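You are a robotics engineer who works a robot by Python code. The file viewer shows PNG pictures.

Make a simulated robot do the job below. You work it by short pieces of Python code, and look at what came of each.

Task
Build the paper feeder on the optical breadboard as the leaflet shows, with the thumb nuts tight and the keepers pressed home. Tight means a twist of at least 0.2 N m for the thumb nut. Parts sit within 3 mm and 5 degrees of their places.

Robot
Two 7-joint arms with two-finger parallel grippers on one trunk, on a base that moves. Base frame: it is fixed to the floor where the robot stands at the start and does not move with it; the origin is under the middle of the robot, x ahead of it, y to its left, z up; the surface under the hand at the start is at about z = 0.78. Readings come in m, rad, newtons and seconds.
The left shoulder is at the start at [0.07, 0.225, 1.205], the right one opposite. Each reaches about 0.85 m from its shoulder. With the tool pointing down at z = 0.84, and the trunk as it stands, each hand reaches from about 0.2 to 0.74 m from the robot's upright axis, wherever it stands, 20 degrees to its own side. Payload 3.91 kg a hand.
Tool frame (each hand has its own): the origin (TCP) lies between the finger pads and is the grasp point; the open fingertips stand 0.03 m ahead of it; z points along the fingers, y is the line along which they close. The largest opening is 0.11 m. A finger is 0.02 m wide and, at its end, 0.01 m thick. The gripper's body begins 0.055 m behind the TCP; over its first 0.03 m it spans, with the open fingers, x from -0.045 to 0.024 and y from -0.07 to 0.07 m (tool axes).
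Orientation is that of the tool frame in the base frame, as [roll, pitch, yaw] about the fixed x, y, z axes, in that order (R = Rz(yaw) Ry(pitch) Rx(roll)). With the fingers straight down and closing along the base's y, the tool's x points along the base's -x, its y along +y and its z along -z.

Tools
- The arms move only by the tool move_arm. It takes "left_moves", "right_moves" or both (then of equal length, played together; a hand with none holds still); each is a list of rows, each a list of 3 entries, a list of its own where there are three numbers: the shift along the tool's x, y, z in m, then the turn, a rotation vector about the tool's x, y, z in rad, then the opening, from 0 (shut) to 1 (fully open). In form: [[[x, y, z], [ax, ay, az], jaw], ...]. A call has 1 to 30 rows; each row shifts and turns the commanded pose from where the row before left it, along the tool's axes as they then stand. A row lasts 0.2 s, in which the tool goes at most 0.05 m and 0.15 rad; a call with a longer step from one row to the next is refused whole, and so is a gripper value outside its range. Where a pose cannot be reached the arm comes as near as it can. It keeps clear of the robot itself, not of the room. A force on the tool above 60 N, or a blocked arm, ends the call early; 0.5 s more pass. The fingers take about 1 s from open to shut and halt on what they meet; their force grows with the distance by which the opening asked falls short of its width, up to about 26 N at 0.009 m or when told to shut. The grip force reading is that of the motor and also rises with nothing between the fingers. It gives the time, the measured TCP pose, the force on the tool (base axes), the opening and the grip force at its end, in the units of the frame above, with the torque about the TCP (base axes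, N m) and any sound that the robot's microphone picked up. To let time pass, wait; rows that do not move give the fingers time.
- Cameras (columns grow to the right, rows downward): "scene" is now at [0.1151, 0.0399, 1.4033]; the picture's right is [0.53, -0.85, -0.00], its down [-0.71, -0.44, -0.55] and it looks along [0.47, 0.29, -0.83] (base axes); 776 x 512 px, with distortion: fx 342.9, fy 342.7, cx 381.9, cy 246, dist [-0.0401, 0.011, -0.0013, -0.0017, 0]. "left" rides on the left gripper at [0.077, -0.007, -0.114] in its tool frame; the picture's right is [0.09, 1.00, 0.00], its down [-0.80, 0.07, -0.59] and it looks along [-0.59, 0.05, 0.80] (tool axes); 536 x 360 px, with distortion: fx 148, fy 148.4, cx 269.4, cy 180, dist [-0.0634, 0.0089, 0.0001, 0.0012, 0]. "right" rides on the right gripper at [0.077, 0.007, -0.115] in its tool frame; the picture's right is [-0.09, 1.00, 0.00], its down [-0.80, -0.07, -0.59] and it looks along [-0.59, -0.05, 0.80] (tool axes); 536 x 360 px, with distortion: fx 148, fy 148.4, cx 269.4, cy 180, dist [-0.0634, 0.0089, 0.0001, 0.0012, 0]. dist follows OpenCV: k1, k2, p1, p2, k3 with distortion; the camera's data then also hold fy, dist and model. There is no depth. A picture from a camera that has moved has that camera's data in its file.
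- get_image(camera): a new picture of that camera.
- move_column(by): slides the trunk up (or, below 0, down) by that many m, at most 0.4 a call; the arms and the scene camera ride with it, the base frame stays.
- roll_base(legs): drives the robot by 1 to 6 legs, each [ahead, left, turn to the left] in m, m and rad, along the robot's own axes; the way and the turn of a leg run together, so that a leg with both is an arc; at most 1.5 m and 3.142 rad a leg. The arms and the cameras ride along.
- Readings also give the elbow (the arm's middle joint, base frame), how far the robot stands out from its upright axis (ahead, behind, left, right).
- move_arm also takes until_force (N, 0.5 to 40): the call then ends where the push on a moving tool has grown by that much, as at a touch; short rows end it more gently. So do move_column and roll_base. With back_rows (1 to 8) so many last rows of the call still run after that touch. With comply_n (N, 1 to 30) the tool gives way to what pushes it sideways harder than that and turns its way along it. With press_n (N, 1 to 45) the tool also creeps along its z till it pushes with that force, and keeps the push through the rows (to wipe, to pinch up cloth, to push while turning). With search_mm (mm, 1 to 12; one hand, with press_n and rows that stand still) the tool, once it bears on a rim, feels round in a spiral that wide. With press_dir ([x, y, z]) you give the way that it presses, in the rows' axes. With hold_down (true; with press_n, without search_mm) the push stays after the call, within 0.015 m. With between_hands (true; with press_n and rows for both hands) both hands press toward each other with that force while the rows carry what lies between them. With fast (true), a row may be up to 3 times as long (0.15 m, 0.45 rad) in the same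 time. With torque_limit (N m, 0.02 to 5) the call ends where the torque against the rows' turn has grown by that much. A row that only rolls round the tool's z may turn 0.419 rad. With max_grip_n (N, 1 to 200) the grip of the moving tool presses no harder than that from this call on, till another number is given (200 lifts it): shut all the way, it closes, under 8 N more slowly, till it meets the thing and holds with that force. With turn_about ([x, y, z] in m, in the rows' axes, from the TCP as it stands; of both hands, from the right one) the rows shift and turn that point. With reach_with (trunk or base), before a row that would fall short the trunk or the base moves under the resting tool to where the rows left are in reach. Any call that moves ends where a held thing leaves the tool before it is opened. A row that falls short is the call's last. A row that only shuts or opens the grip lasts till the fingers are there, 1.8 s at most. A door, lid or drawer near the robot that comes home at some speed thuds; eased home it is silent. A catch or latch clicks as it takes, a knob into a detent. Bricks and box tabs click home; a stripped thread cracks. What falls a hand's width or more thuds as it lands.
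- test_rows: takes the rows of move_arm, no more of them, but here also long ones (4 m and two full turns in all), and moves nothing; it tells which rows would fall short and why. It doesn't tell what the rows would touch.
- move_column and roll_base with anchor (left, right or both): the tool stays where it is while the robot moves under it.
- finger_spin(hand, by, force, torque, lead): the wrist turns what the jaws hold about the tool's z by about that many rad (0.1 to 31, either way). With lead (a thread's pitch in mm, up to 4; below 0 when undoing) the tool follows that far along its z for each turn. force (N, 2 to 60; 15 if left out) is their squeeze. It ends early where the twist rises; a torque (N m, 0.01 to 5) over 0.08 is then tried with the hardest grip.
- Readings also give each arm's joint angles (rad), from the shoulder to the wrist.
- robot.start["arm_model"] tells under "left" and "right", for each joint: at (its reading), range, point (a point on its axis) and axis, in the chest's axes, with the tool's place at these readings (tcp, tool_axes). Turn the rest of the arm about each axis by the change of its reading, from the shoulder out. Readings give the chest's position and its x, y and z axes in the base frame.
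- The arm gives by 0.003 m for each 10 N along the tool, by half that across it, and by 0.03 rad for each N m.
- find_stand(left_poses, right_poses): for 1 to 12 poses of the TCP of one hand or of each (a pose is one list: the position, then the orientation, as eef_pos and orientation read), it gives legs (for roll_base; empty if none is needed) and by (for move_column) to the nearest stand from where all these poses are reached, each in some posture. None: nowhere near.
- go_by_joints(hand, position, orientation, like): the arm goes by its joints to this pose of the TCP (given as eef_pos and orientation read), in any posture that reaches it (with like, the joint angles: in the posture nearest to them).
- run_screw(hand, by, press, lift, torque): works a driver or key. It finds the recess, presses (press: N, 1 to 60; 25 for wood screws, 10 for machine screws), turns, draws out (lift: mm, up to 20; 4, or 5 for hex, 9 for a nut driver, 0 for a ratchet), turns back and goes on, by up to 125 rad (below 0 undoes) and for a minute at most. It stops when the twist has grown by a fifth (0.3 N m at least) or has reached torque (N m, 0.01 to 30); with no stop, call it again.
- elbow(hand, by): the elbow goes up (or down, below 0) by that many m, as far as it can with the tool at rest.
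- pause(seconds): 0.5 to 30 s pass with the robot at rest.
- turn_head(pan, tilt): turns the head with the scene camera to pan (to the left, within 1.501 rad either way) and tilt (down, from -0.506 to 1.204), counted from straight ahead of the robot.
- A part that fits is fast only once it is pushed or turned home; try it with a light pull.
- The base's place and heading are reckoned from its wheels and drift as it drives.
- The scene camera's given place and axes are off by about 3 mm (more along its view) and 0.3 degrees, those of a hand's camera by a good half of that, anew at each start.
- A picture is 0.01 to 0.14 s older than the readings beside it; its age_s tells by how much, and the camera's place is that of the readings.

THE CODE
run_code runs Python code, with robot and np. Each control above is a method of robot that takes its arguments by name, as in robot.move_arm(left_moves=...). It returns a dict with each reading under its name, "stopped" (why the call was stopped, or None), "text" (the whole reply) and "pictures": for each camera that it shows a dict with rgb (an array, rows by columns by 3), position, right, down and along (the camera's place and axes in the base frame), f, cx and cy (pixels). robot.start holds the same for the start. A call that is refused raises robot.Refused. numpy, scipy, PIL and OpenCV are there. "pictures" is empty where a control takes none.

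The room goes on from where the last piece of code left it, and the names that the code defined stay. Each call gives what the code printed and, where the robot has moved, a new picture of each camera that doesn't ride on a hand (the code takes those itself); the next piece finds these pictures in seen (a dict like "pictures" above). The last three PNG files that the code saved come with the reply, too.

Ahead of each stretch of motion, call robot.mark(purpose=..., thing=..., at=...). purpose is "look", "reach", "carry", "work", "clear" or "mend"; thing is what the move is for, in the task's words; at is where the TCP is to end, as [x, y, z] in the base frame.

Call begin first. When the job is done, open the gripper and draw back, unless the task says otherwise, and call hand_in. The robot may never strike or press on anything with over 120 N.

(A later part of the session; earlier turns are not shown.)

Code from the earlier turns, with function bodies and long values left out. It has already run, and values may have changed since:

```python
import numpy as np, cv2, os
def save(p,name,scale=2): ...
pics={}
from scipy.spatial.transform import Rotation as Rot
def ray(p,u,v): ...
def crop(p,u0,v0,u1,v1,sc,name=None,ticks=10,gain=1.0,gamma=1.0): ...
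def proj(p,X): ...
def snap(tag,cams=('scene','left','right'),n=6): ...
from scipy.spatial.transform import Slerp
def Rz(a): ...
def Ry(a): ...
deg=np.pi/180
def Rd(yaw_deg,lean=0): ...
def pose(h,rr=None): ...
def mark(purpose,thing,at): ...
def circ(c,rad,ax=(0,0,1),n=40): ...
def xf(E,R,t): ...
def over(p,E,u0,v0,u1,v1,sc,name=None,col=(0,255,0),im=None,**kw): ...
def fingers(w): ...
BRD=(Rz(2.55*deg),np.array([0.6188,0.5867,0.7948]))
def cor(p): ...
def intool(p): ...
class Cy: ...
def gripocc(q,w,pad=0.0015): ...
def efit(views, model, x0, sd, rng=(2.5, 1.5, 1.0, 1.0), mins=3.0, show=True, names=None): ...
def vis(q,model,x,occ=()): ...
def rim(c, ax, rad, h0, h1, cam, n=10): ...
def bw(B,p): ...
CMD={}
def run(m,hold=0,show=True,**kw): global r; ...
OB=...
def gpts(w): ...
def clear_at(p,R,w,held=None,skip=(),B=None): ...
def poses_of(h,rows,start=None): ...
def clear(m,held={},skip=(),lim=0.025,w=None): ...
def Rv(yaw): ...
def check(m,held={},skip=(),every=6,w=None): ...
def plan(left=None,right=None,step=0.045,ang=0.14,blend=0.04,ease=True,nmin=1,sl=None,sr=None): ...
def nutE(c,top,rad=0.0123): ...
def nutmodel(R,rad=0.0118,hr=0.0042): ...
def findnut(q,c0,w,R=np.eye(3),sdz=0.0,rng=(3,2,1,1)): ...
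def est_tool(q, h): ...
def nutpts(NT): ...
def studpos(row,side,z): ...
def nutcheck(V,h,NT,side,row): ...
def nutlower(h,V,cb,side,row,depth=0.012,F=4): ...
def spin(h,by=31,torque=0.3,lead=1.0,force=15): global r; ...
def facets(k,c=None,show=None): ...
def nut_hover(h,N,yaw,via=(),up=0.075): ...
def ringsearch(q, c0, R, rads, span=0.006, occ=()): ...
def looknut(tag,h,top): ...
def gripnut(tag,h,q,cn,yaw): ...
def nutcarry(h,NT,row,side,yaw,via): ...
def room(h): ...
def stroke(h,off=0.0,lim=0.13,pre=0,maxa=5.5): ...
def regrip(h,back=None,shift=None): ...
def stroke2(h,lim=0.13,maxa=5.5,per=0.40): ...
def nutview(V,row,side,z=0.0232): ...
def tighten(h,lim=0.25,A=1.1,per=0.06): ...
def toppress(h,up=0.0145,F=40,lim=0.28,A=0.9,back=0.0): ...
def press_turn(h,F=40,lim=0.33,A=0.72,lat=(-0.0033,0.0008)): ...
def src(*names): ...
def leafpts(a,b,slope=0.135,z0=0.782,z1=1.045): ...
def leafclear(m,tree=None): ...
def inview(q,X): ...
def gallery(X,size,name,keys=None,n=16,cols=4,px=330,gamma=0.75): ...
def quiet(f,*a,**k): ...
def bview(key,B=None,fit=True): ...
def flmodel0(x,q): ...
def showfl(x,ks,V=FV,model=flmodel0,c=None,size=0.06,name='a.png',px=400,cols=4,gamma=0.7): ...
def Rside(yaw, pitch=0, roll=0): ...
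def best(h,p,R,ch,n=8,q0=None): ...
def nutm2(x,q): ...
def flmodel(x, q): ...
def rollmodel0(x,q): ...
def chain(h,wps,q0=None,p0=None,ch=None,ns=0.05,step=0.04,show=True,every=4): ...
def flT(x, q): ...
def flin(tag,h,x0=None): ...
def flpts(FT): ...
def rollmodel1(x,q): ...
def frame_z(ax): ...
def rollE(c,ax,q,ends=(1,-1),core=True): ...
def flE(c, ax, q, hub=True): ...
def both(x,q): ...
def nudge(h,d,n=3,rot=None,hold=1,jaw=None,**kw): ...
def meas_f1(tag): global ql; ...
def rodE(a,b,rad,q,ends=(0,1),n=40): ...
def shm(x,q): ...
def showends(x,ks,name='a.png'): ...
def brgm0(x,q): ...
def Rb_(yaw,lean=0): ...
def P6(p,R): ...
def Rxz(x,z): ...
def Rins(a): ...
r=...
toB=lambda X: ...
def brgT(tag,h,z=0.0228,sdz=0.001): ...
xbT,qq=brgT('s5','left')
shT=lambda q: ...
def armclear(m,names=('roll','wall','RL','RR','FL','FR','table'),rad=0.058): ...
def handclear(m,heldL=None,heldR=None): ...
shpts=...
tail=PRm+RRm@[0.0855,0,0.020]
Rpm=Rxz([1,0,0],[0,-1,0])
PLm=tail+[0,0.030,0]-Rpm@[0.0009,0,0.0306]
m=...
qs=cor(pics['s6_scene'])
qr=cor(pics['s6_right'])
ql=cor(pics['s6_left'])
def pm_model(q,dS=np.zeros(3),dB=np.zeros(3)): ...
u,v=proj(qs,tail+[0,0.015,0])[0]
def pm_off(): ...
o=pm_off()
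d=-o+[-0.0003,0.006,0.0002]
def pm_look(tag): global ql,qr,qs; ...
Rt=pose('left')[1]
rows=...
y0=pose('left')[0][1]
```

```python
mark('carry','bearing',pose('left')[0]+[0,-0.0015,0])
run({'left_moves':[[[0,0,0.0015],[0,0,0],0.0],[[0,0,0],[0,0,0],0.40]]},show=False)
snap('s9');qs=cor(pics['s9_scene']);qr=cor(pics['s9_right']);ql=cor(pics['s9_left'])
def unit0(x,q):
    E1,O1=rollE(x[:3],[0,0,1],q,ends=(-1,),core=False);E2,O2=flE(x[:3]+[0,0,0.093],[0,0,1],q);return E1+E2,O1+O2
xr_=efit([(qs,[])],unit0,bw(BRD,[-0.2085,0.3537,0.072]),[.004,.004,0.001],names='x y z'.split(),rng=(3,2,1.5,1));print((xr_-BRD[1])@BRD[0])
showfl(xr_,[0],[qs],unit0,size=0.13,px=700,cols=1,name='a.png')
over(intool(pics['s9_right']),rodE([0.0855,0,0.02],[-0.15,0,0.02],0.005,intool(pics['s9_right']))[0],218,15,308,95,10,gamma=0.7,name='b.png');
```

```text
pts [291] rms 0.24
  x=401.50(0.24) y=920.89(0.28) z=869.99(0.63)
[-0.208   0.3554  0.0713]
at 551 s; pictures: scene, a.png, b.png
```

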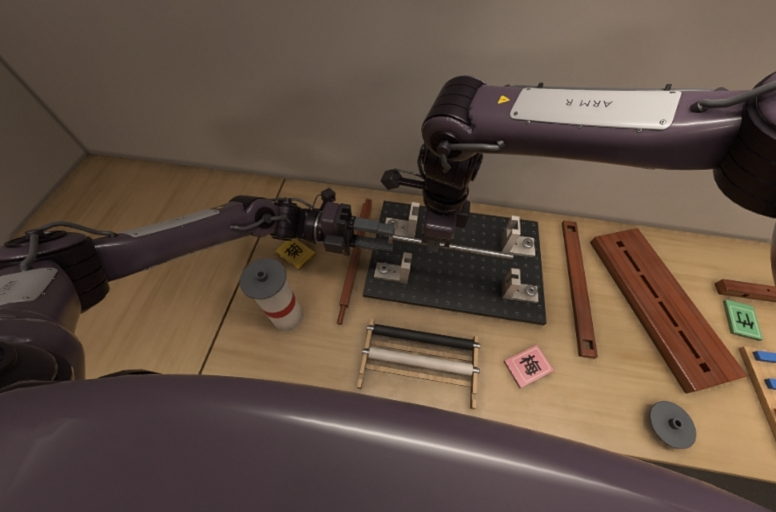

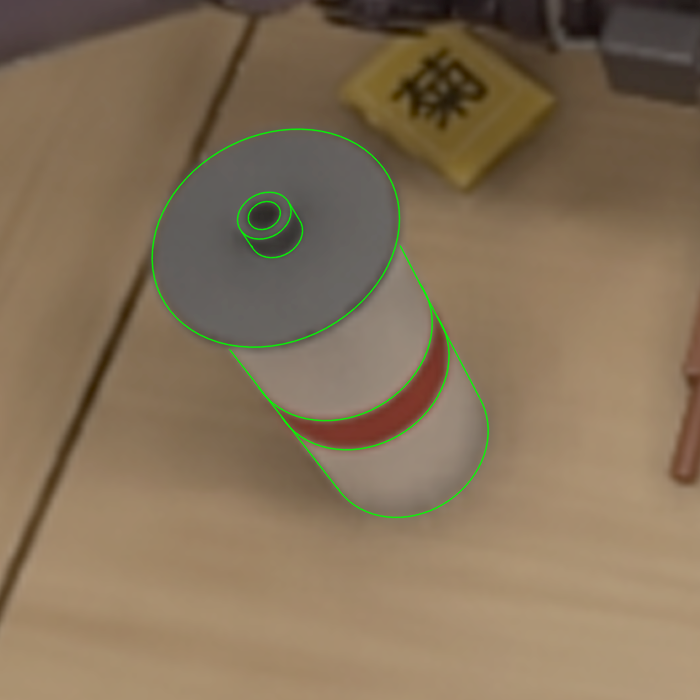

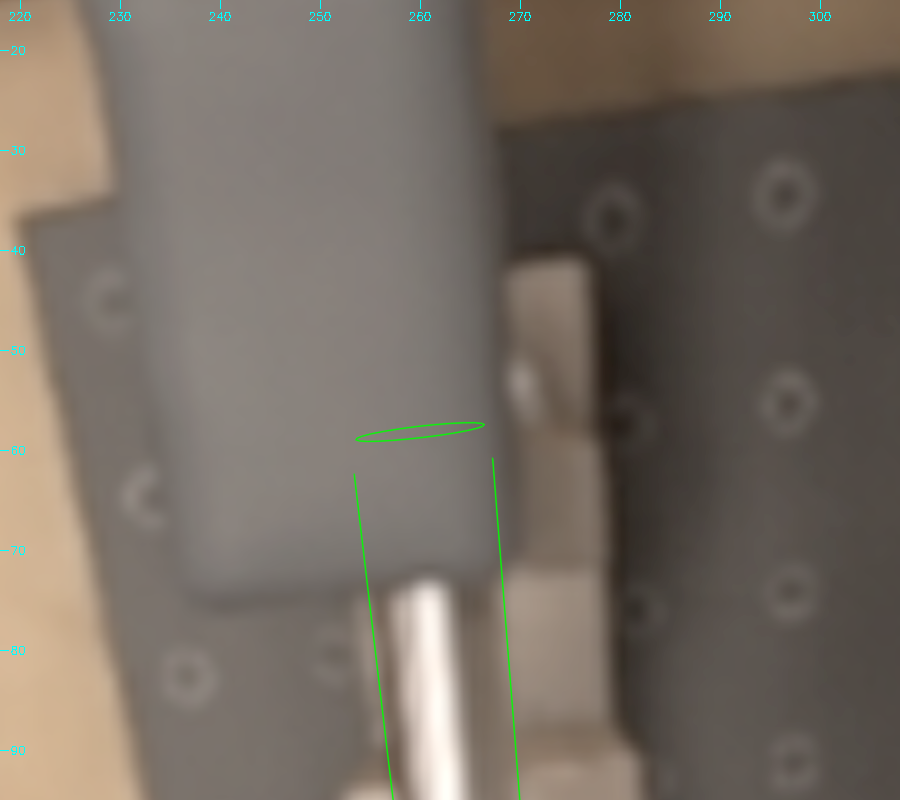

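```python
RC0=np.array([0.4008,0.9195,0.8703])
YS=-65;Rs_=Rside(YS,0);zz=Rs_[:,2];G=RC0+[0,0,0.012]+0.0215*zz;Gpre=G-0.075*zz
pl,Rl=CMD['left'];pr,Rr=CMD['right']
def flipR(t):  # 0..1: yaw 270->90, lean to LEAN
    return Rz(np.pi*(1-t))@Rins(90-(90-LEAN)*max(0,(t-0.45)/0.55))
LEAN=33
print(np.round(flipR(0)-Rd(270),3).max())
PRw=np.array([0.535,0.40,0.996])
wr=[(pr+[0,-0.02,0],flipR(0))]+[(pr+[0,-0.02,0]+(PRw-pr-[0,-0.02,0])*t,flipR(t)) for t in np.linspace(0,1,9)[1:]]
def rollq(a,yaw): return Rside(yaw,0,a)
print(np.round(Rside(-90,0,-90),2))
wl=[(pl+[0,0.04,0.003],Rpm,0.42),(np.array([0.535,0.92,0.965]),Rside(-90,12,-55),0.7),(np.array([0.47,1.02,0.94]),Rside(-85,10,-20),0.85),(Gpre-0.03*zz+[0.015,0,0.012],Rside(YS-5,2,-2),0.85),(Gpre,Rs_)]
m=plan(left=wl,right=wr,step=0.04)
brpts=np.array([[x_,0.013*np.cos(a_),0.02+0.013*np.sin(a_)] for x_ in(0.075,0.083) for a_ in np.arange(0,6.28,0.4)])
check(m,held={'right':shpts},every=5);armclear(m);handclear(m,heldR=np.vstack([shpts,brpts]))
print('max tilt',max(abs(R[2,0]) for p,R,w in poses_of('right',m['right_moves']))/deg)
```

```text
-0.0
[[ 1. -0.  0.]
 [ 0. -0. -1.]
 [ 0.  1.  0.]]
26 rows: every row is in reach
 clearance left {'fing-roll': (11, 15)}
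 clearance right {}
   4 [0.534 0.83  0.957] [ 0.87  0.97 -1.45  1.28 -0.39  1.22 -1.18] e 0.000 elbow [0.27 1.11 1.18]
   9 [0.531 0.91  0.962] [ 1.08  1.09 -1.71  1.24 -0.34  1.3  -1.52] e 0.000 elbow [0.26 1.13 1.23]
   14 [0.497 0.976 0.949] [ 1.05  1.21 -1.8   1.23 -0.16  1.39 -1.84] e 0.000 elbow [0.23 1.15 1.24]
   19 [0.442 1.014 0.925] [ 0.6   1.31 -1.49  1.25  0.14  1.42 -2.06] e 0.000 elbow [0.18 1.16 1.22]
   24 [0.376 0.977 0.884] [-0.12  1.22 -1.    1.34  0.66  1.26 -2.08] e 0.000 elbow [0.12 1.15 1.18]
   25 [0.376 0.969 0.88 ] [-0.14  1.2  -1.    1.35  0.68  1.24 -2.09] e 0.000 elbow [0.12 1.14 1.18]
   4 [0.536 0.577 0.978] [ 1.68  0.35 -1.92  1.58 -1.26  0.1  -1.34] e 0.000 elbow [0.41 0.34 1.33]
   9 [0.535 0.529 0.983] [ 1.64  0.53 -1.84  1.65 -1.31  0.05 -0.75] e 0.000 elbow [0.39 0.29 1.31]
   14 [0.534 0.484 0.987] [ 1.54  0.89 -1.73  1.83 -1.12  0.01 -0.31] e 0.000 elbow [0.32 0.2  1.29]
   19 [0.533 0.442 0.991] [ 1.35  1.28 -1.69  2.11 -0.66 -0.29 -0.  ] e 0.000 elbow [0.22 0.14 1.28]
   24 [0.532 0.401 0.995] [ 1.12  1.37 -1.83  2.25  0.17 -0.84 -0.11] e 0.000 elbow [0.19 0.13 1.26]
   25 [0.532 0.398 0.996] [ 1.1   1.35 -1.85  2.25  0.29 -0.88 -0.16] e 0.000 elbow [0.19 0.13 1.26]
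 arm left {'roll': (0.024, 0)}
 arm right {}
 hands {'Lfing-Rheld': (10, 0)}
max tilt 0.6372973089228199
at 551 s; pictures: scene
```

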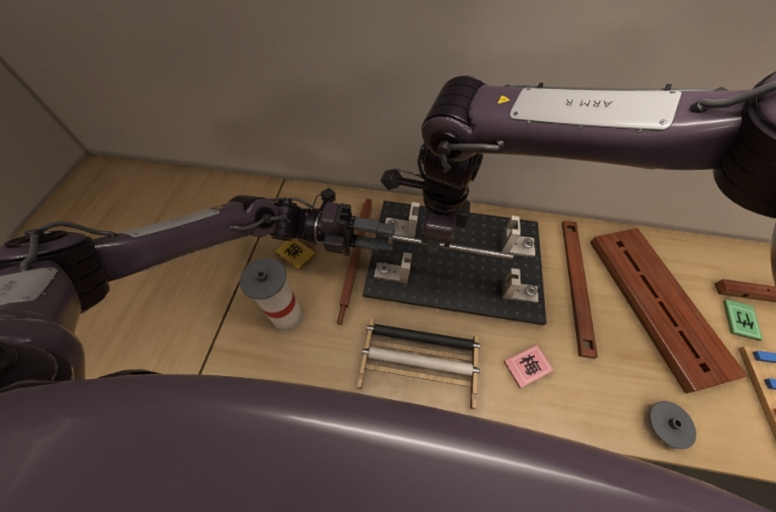

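```python
wl=[(pl+[0,0.04,0.003],Rpm,0.42),(np.array([0.545,0.94,0.96]),Rside(-90,14,-55),0.6),(np.array([0.485,1.045,0.935]),Rside(-85,14,-20),0.75),(Gpre-0.045*zz+[0.015,0,0.012],Rside(YS-5,4,-2),0.85),(Gpre,Rs_)]
m=plan(left=wl,right=wr,step=0.04)
t_=robot.test_rows(**m)['text'];print(len(m['left_moves']),t_)
dd=[clear_at(p,R,w)[('fing','roll')] for p,R,w in poses_of('left',m['left_moves'])];print(np.round(dd,3));armclear(m)
if 'every row' in t_ and min(dd[:-8])>0.02:
    mark('reach','paper roll',Gpre)
    run(m,hold=1)
    snap('r1');qs=cor(pics['r1_scene']);qr=cor(pics['r1_right']);ql=cor(pics['r1_left'])
    def unitT(x,q):  # roll in the left tool's frame: centre, tilts
        ax=Ry(x[3])@Rz(x[4])@np.array([1.,0,0]);E1,O1=rollE(x[:3],ax,q,ends=(),core=False);c=x[:3]+ax*0.09
        return E1+circ(c,0.04,ax,n=73),O1+[Cy(0.04,0,0.003,frame_z(ax),c)]
    def rollin(tag,x0,sd=(.003,.003,.003,.02,.02),rng=(4,3,2,1.5,1)):
        qq=intool(pics[tag+'_left']);oc=gripocc(qq,r['left_grip_width']);x=efit([(qq,oc)],unitT,x0,sd,names='x y z pitch yaw'.split(),rng=rng)
        over(qq,vis(qq,unitT,x,oc),118,0,418,220,4,gamma=0.8,name='a.png',ticks=20);return x
    xU=rollin('r1',np.r_[ql['Rt'].T@(RC0-ql['tcp']),0,0])
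    over(intool(pics['r1_right']),rodE([0.0855,0,0.02],[-0.15,0,0.02],0.005,intool(pics['r1_right']))[0],218,15,308,95,10,gamma=0.7,name='b.png');
```

```text
26 every row is in reach
[0.12  0.116 0.11  0.104 0.1   0.096 0.093 0.09  0.089 0.087 0.086 0.086 0.085 0.084 0.083 0.081 0.079 0.077 0.074 0.072 0.068 0.065 0.06  0.056 0.05  0.047
 0.043 0.041 0.039 0.039 0.04  0.042 0.044 0.047 0.046 0.046 0.043 0.041 0.038 0.036 0.033 0.031 0.03  0.03  0.032 0.035 0.032 0.03  0.025 0.021 0.02  0.018]
 arm left {'roll': (0.024, 0)}
 arm right {}
  meas-cmd left [-1.8  3.1  0.1] [ 0.14  0.09 -0.01]
  meas-cmd right [ 0.9 -0.5 -1.2] [-0.06  0.13  0.05]
t 557.9 stopped None
  left [0.3764 0.9711 0.8824] rpy* [  7.37  89.84 122.36] F [0.4, 0.2, 0.3] M [0.01, -0.02, 0.01] w 0.0928 gf 0.0 q [-0.14  1.19 -0.99  1.34  0.66  1.24 -2.11]
  right [0.5359 0.3995 0.9948] rpy* [-56.87   0.06  90.05] F [-0.5, 0.0, -1.8] M [-0.03, 0.05, 0.0] w 0.009 gf 25.6 q [ 1.12  1.33 -1.88  2.23  0.28 -0.88 -0.15]
  > left joints allow a turn about the tool's z of: [1.396, -6.283]
  > right joints allow a turn about the tool's z of: [3.142, -2.967]
pts [158] rms 0.26
  x=-12.86(0.11) y=-2.15(0.06) z=55.08(0.13) pitch=-14.64(3.57) yaw=1.12(1.14)
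at 558 s; pictures: scene, a.png, b.png
```

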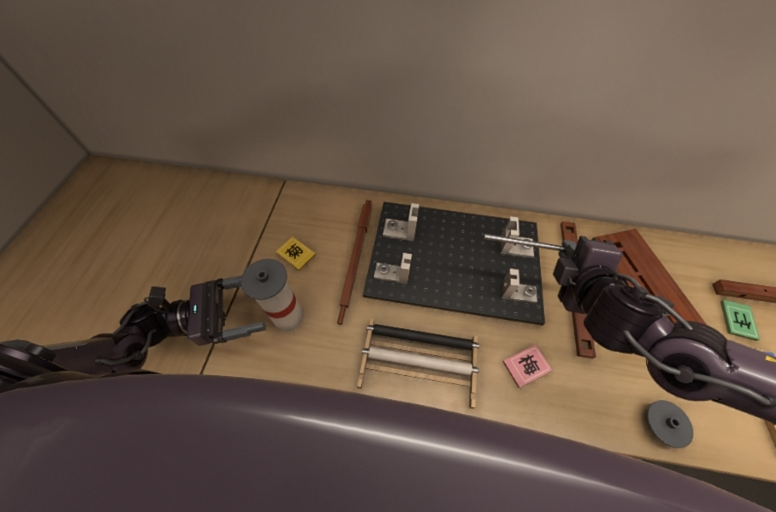

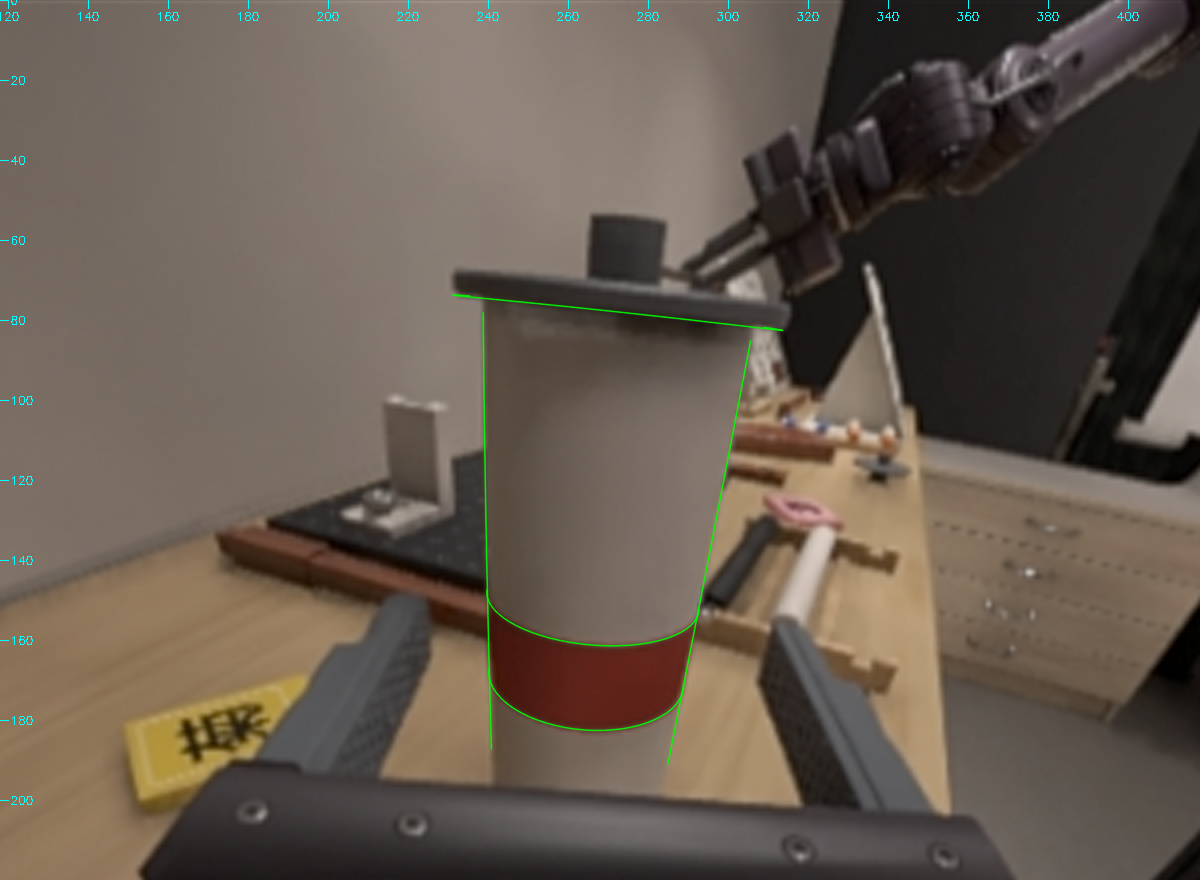

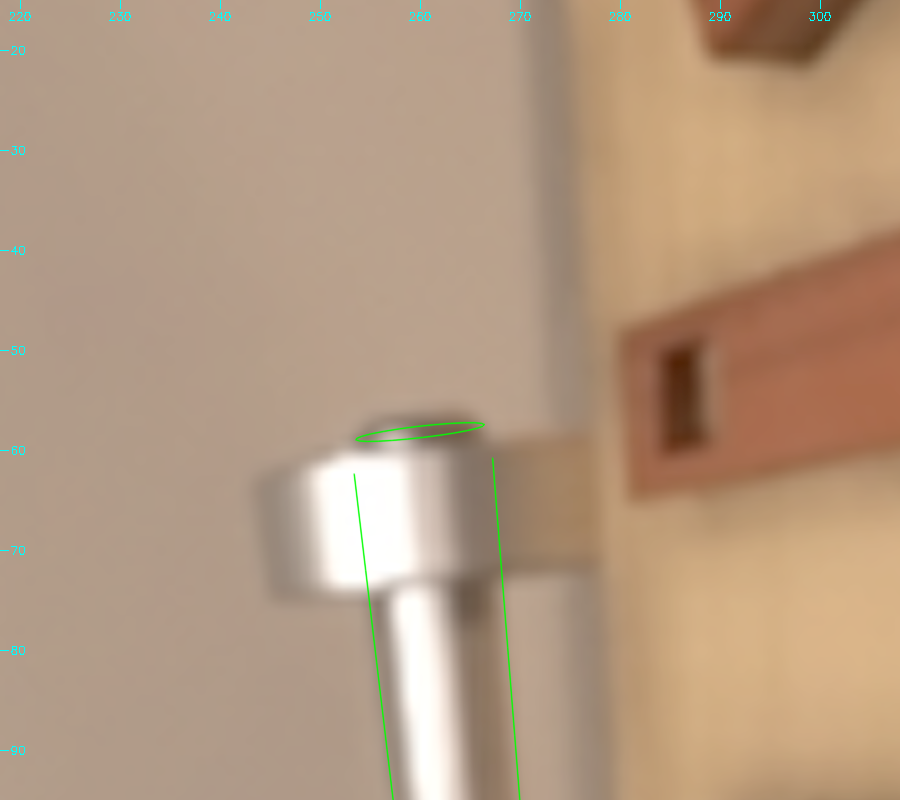

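```python
qq=intool(pics['r1_left'])
def flS(x,q):
    ax=Ry(xU[3]*0.3)@Rz(xU[4])@np.array([1.,0,0]);c=xU[:3]+ax*x[0]
    E=circ(c,0.04,ax,n=91)+circ(c+ax*x[1],0.04,ax,n=91)+circ(c+ax*x[2],0.0085,ax,n=37)+rim(c,ax,0.0085,x[1]+0.002,x[2]-0.001,q['position'])
    return E,[Cy(0.04,0,x[1],frame_z(ax),c),Cy(0.0085,0,x[2],frame_z(ax),c),Cy(0.033,-0.18,0,frame_z(ax),c)]
xx=efit([(qq,[])],flS,[0.09,0.004,0.017],[.001,.001,.002],names='face t hubend'.split(),rng=(2,1,1))
over(qq,vis(qq,flS,xx),222,40,322,100,12,gamma=0.8,name='b.png')
d=np.array([xU[0]+0.012,xU[1],xU[2]+0.0203]);p,R=CMD['left']
mark('reach','paper roll',p+R@d)
run(plan(left=[(p+R@[d[0],d[1],0.03],),(p+R@d,)],step=0.015),hold=1)
snap('r2',('left','scene'));xU=rollin('r2',[-0.012,0,-0.0203,0,0])
```

```text
pts [105] rms 0.29
  face=90.22(0.06) t=4.81(0.08) hubend=17.96(0.09)
  meas-cmd left [ 0.   1.7 -0.6] [ 0.12  0.11 -0.12]
t 559.7 stopped None
  left [0.412  0.9023 0.8808] rpy* [ 18.25  89.84 133.13] F [-0.2, 0.0, 0.3] M [-0.03, -0.02, -0.03] w 0.0928 gf 0.0 q [ 0.06  1.16 -1.14  1.46  0.48  1.06 -2.25]
  > left joints allow a turn about the tool's z of: [1.222, -6.283]
pts [47] rms 0.19
  x=-10.71(0.13) y=0.98(0.09) z=-22.37(0.27) pitch=3.21(3.72) yaw=1.35(1.10)
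at 560 s; pictures: scene, b.png, a.png
```

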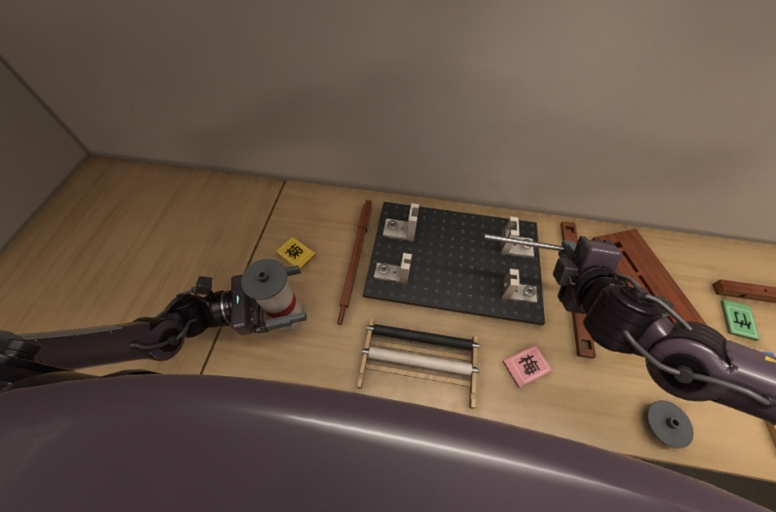

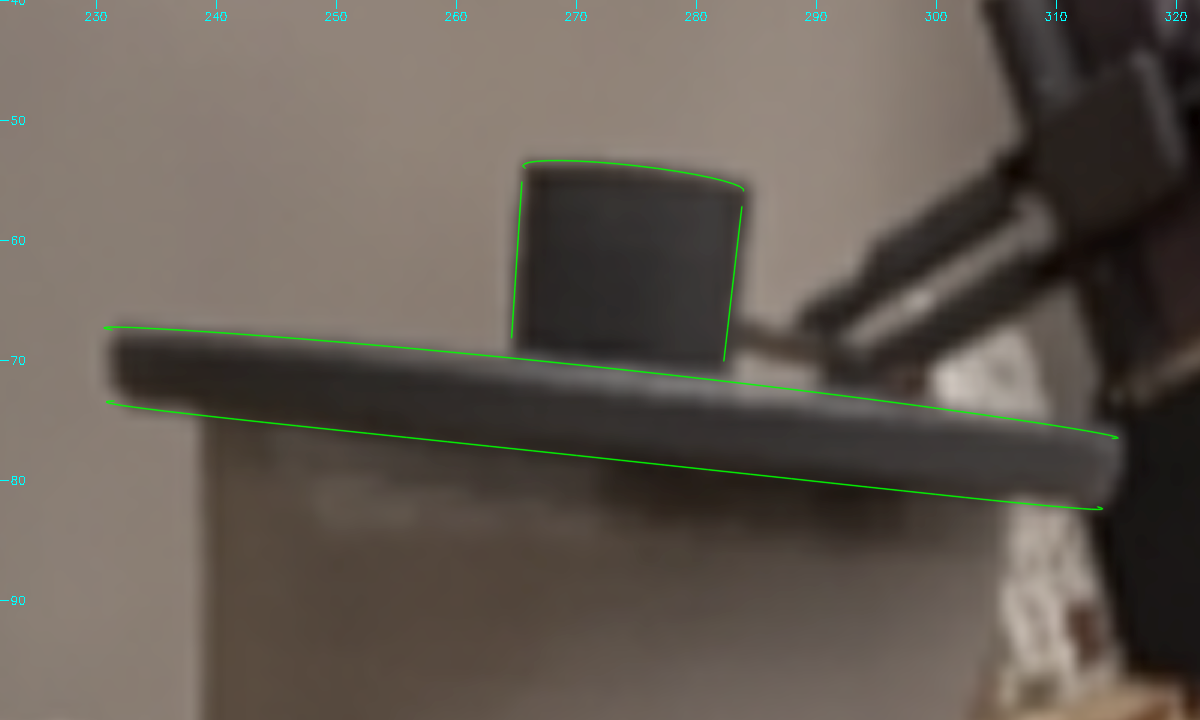

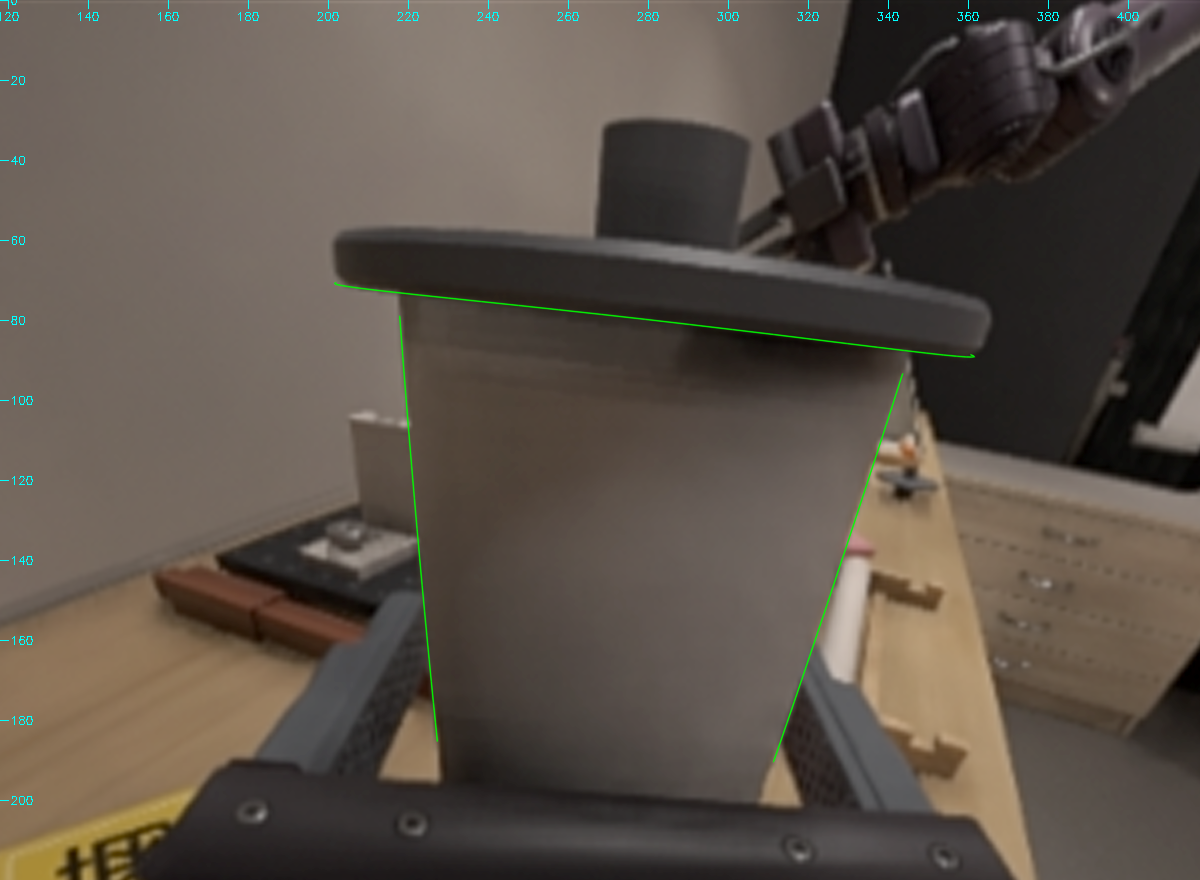

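```python
run({'left_moves':[[[0,0,0],[0,0,0],0.0]]*2})
snap('r3',('left',));xU=rollin('r3',xU)
def cyl_x(rad,x0,x1,c,ds=0.006):
    return np.array([[x_+c[0],c[1]+rad*np.cos(a_),c[2]+rad*np.sin(a_)] for x_ in np.linspace(x0,x1,max(2,int((x1-x0)/ds))) for a_ in np.linspace(0,2*np.pi,max(8,int(6.28*rad/ds)),endpoint=False)])
UP=np.vstack([cyl_x(0.033,-0.09,0.09,xU),cyl_x(0.04,0.09,0.095,xU),cyl_x(0.0085,0.095,0.108,xU)])
OB.pop('roll')
pl,Rl=CMD['left'];PLi=np.array([0.55,0.715,0.963]);RLi=Rins(88)
sl_=Slerp([0,1],Rot.from_matrix([Rl,RLi]))
wl=[(pl+[0,0,0.03],Rl),(np.array([0.45,0.86,0.965]),sl_(0.35).as_matrix()),(np.array([0.52,0.78,0.975]),sl_(0.78).as_matrix()),(PLi,RLi)]
m=plan(left=wl,step=0.035,ang=0.11)
check(m,held={'left':UP},every=4,w={'left':0.066});handclear(m,heldL=UP,heldR=shpts);armclear(m)
print('axis elevation',np.round([np.degrees(np.arcsin(R[2,0])) for p,R,w in poses_of('left',m['left_moves'])][::3],1))
```

```text
meas-cmd left [-0.3  1.9 -0.3] [ 0.    0.01 -0.12]
t 561.2 stopped None
  left [0.4117 0.9025 0.8811] rpy* [ 49.27  89.99 164.15] F [-0.1, 0.8, 1.9] M [-0.03, -0.02, 0.02] w 0.0655 gf 25.3 q [ 0.06  1.16 -1.14  1.45  0.48  1.07 -2.25]
  > left joints allow a turn about the tool's z of: [1.222, -6.283]
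pts [38] rms 0.23
  x=-10.90(0.21) y=1.19(0.12) z=-25.85(0.39) pitch=1.27(5.65) yaw=-1.28(1.55)
17 rows: every row is in reach
 clearance left {'held-table': (8, 0)}
   3 [0.43  0.878 0.942] [ 0.28  1.45 -1.19  1.84  0.09  0.71 -2.42] e 0.000 elbow [0.14 1.16 1.26]
   7 [0.464 0.84  0.969] [ 0.56  1.39 -1.05  2.02 -0.55  0.25 -2.45] e 0.000 elbow [0.17 1.16 1.26]
   11 [0.508 0.79  0.975] [ 0.91  0.96 -1.07  1.89 -1.21 -0.16 -2.3 ] e 0.000 elbow [0.27 1.1  1.2 ]
   15 [0.544 0.722 0.966] [ 1.33  0.45 -1.48  1.51 -1.47 -0.24 -2.09] e 0.006 elbow [0.39 0.98 1.24]
   16 [0.548 0.714 0.964] [ 1.38  0.38 -1.56  1.45 -1.47 -0.2  -2.08] e 0.003 elbow [0.4  0.96 1.25]
 hands {}
 arm left {'table': (0.065, 0)}
axis elevation [90.  85.  76.  67.  57.9 48.9 39.9 30.9 22.  13.   4.7 -0. ]
at 561 s; pictures: scene, a.png
```

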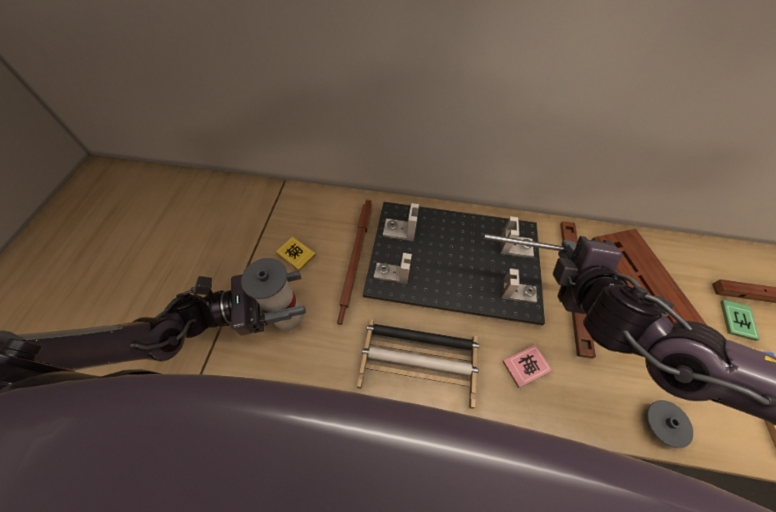

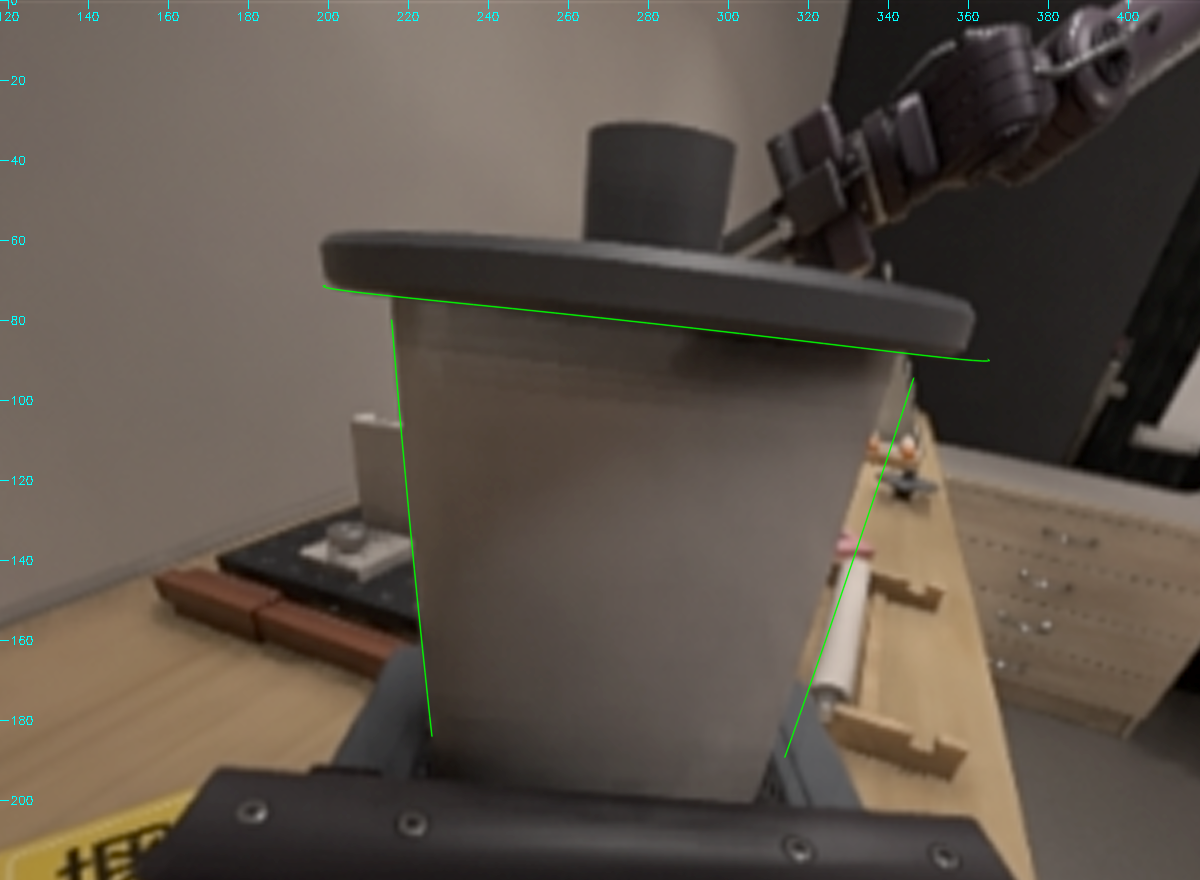

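```python
xU=rollin('r3',[-0.0107,-0.0003,-0.0224,0,0],rng=(2,1.5,1))
mark('carry','paper roll',PLi)
run(m,hold=3);print(r['left_mean force'])
snap('r4');qs=cor(pics['r4_scene']);qr=cor(pics['r4_right']);ql=cor(pics['r4_left'])
xU=rollin('r4',xU,rng=(2,1.5,1))
def flU(x,q):   # flange in the left tool frame: centre of the disc's inner face, pitch, yaw
    ax=Ry(x[3])@Rz(x[4])@np.array([1.,0,0]);c=x[:3];F=frame_z(ax)
    E=circ(c+ax*0.0003,0.0398,ax,n=121)+circ(c+ax*0.0047,0.0398,ax,n=121)+circ(c+ax*0.0178,0.0083,ax,n=49)+rim(c,ax,0.0085,0.007,0.017,q['position'],n=20)
    return E,[Cy(0.0398,0.0003,0.0047,F,c),Cy(0.0083,0,0.0178,F,c),Cy(0.033,-0.18,0,F,c)]
def flangein(tag,x0,name='b.png',rng=(3,2,1.5,1)):
    qq=intool(pics[tag+'_left']);x=efit([(qq,[])],flU,x0,[.002,.002,.002,.03,.03],names='x y z pitch yaw'.split(),rng=rng)
    over(qq,vis(qq,flU,x),188,0,378,110,7,gamma=0.6,name=name);return x
xFl=flangein('r4',np.r_[xU[:3]+[0.09,0,0],0,0])
```

```text
pts [52] rms 0.19
  x=-10.99(0.17) y=-0.01(0.10) z=-22.13(0.34) pitch=2.05(4.78) yaw=-0.11(1.32)
  meas-cmd left [-0.5 -0.3 -1.5] [-0.11  0.08  0.1 ]
t 566.1 stopped None
  left [0.5495 0.7147 0.9615] rpy* [-1.92  0.11 90.1 ] F [0.8, -0.7, -2.9] M [-0.13, 0.01, -0.02] w 0.0658 gf 26.3 q [ 1.39  0.39 -1.57  1.48 -1.46 -0.19 -2.06]
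  > left joints allow a turn about the tool's z of: [1.396, -5.061]
[0.13, -0.02, -2.86]
pts [17] rms 0.15
  x=-11.30(0.19) y=-0.47(0.17) z=-22.47(0.34) pitch=-6.44(7.49) yaw=15.00(3.74)
pts [52] rms 0.21
  x=78.77(0.07) y=0.48(0.08) z=-22.04(0.39) pitch=-23.71(1.76) yaw=22.74(2.29)
at 566 s; pictures: scene, a.png, b.png
```

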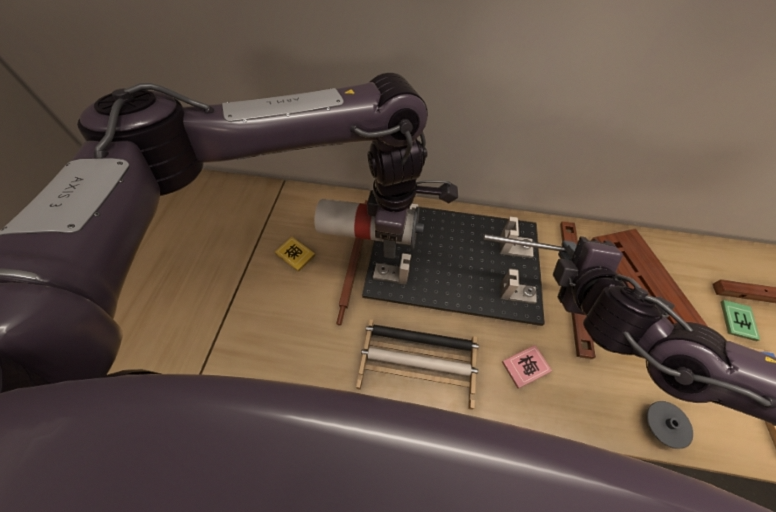

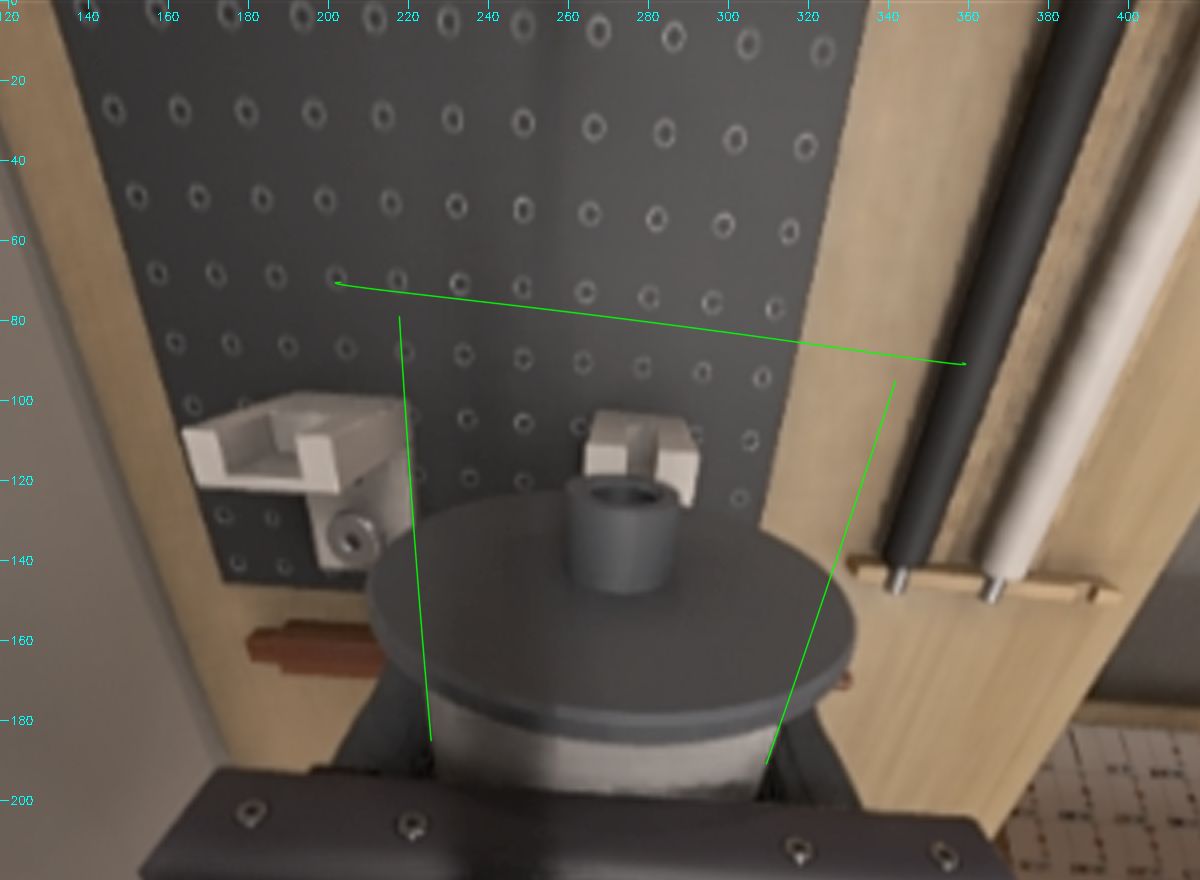

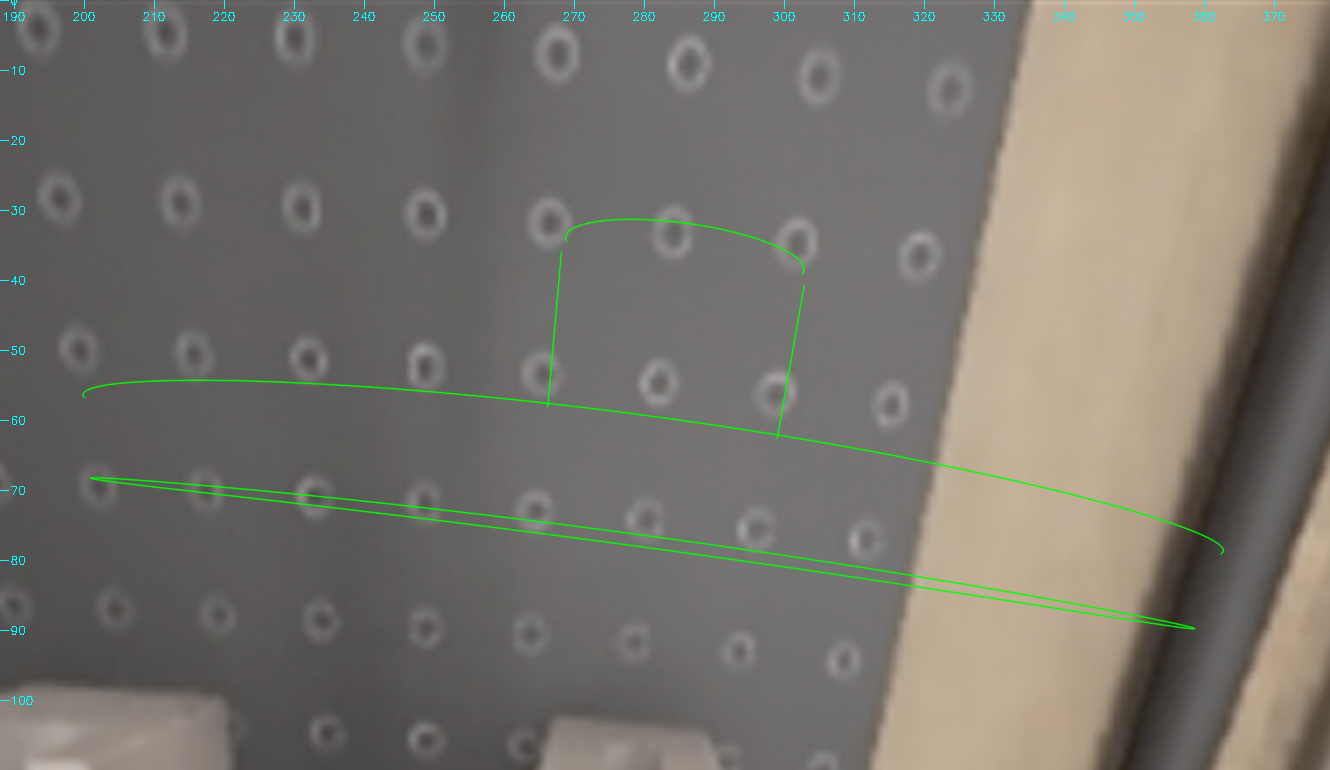

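```python
def flU(x,q):   # flange in the left tool frame: centre of the disc's inner face, pitch, yaw
    ax=Ry(x[3])@Rz(x[4])@np.array([1.,0,0]);c=x[:3];F=frame_z(ax)
    E=circ(c+ax*0.0003,0.0398,ax,n=121)+circ(c+ax*0.0047,0.0398,ax,n=121)+circ(c+ax*0.0178,0.0083,ax,n=49)+circ(c+ax*0.018,0.0055,ax,n=49)+circ(c+ax*0.005,0.0085,ax,n=49)+rim(c,ax,0.0085,0.007,0.017,q['position'],n=20)
    return E,[Cy(0.0398,0.0003,0.0047,F,c),Cy(0.0083,0,0.0178,F,c),Cy(0.033,-0.18,0,F,c)]
def flangein(tag,x0,name='b.png',rng=(3,2,1.5,1)):
    qq=intool(pics[tag+'_left']);oc=gripocc(qq,0.066)[:1];x=efit([(qq,oc)],flU,x0,[.003,.002,.002,.03,.03],names='x y z pitch yaw'.split(),rng=rng)
    u,v=proj(qq,x[:3])[0];over(qq,vis(qq,flU,x,oc),188,v-70,358,v+50,7,gamma=0.6,name=name);return x
qq=intool(pics['r4_left']);d=ray(qq,273,123);print(qq['position']+d*(-0.022-qq['position'][2])/d[2])
xFl=flangein('r4',[0.031,0,-0.022,0,0],rng=(5,3,2,1.5,1))
def rollS(x,q):
    ax=ql['Rt']@Ry(x[3])@Rz(x[4])@np.array([1.,0,0]);c=ql['tcp']+ql['Rt']@x[:3]
    return rollE(c,ax,q,ends=(1,-1),core=False)
xR=efit([(qs,gripocc(ql,0.066))],rollS,[-0.059,0,-0.022,0,0],[.006,.002,.0005,.02,.01],names='x y z pitch yaw'.split(),rng=(5,3,2,1))
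over(qs,vis(qs,rollS,xR,gripocc(ql,0.066))+xf(vis(qq,flU,xFl),ql['Rt'],ql['tcp']),305,180,445,270,10,gamma=0.7,name='a.png');save(pics['r4_right'],'c.png',2)
```

```text
[ 0.0545 -0.0009 -0.022 ]
pts [107] rms 0.23
  x=32.69(0.11) y=0.26(0.08) z=-23.05(0.18) pitch=12.25(3.53) yaw=-21.70(3.53)
pts [144] rms 0.31
  x=-54.30(0.11) y=0.34(0.35) z=-20.64(0.44) pitch=-15.32(3.28) yaw=-46.61(2.89)
at 566 s; pictures: b.png, a.png, c.png
```

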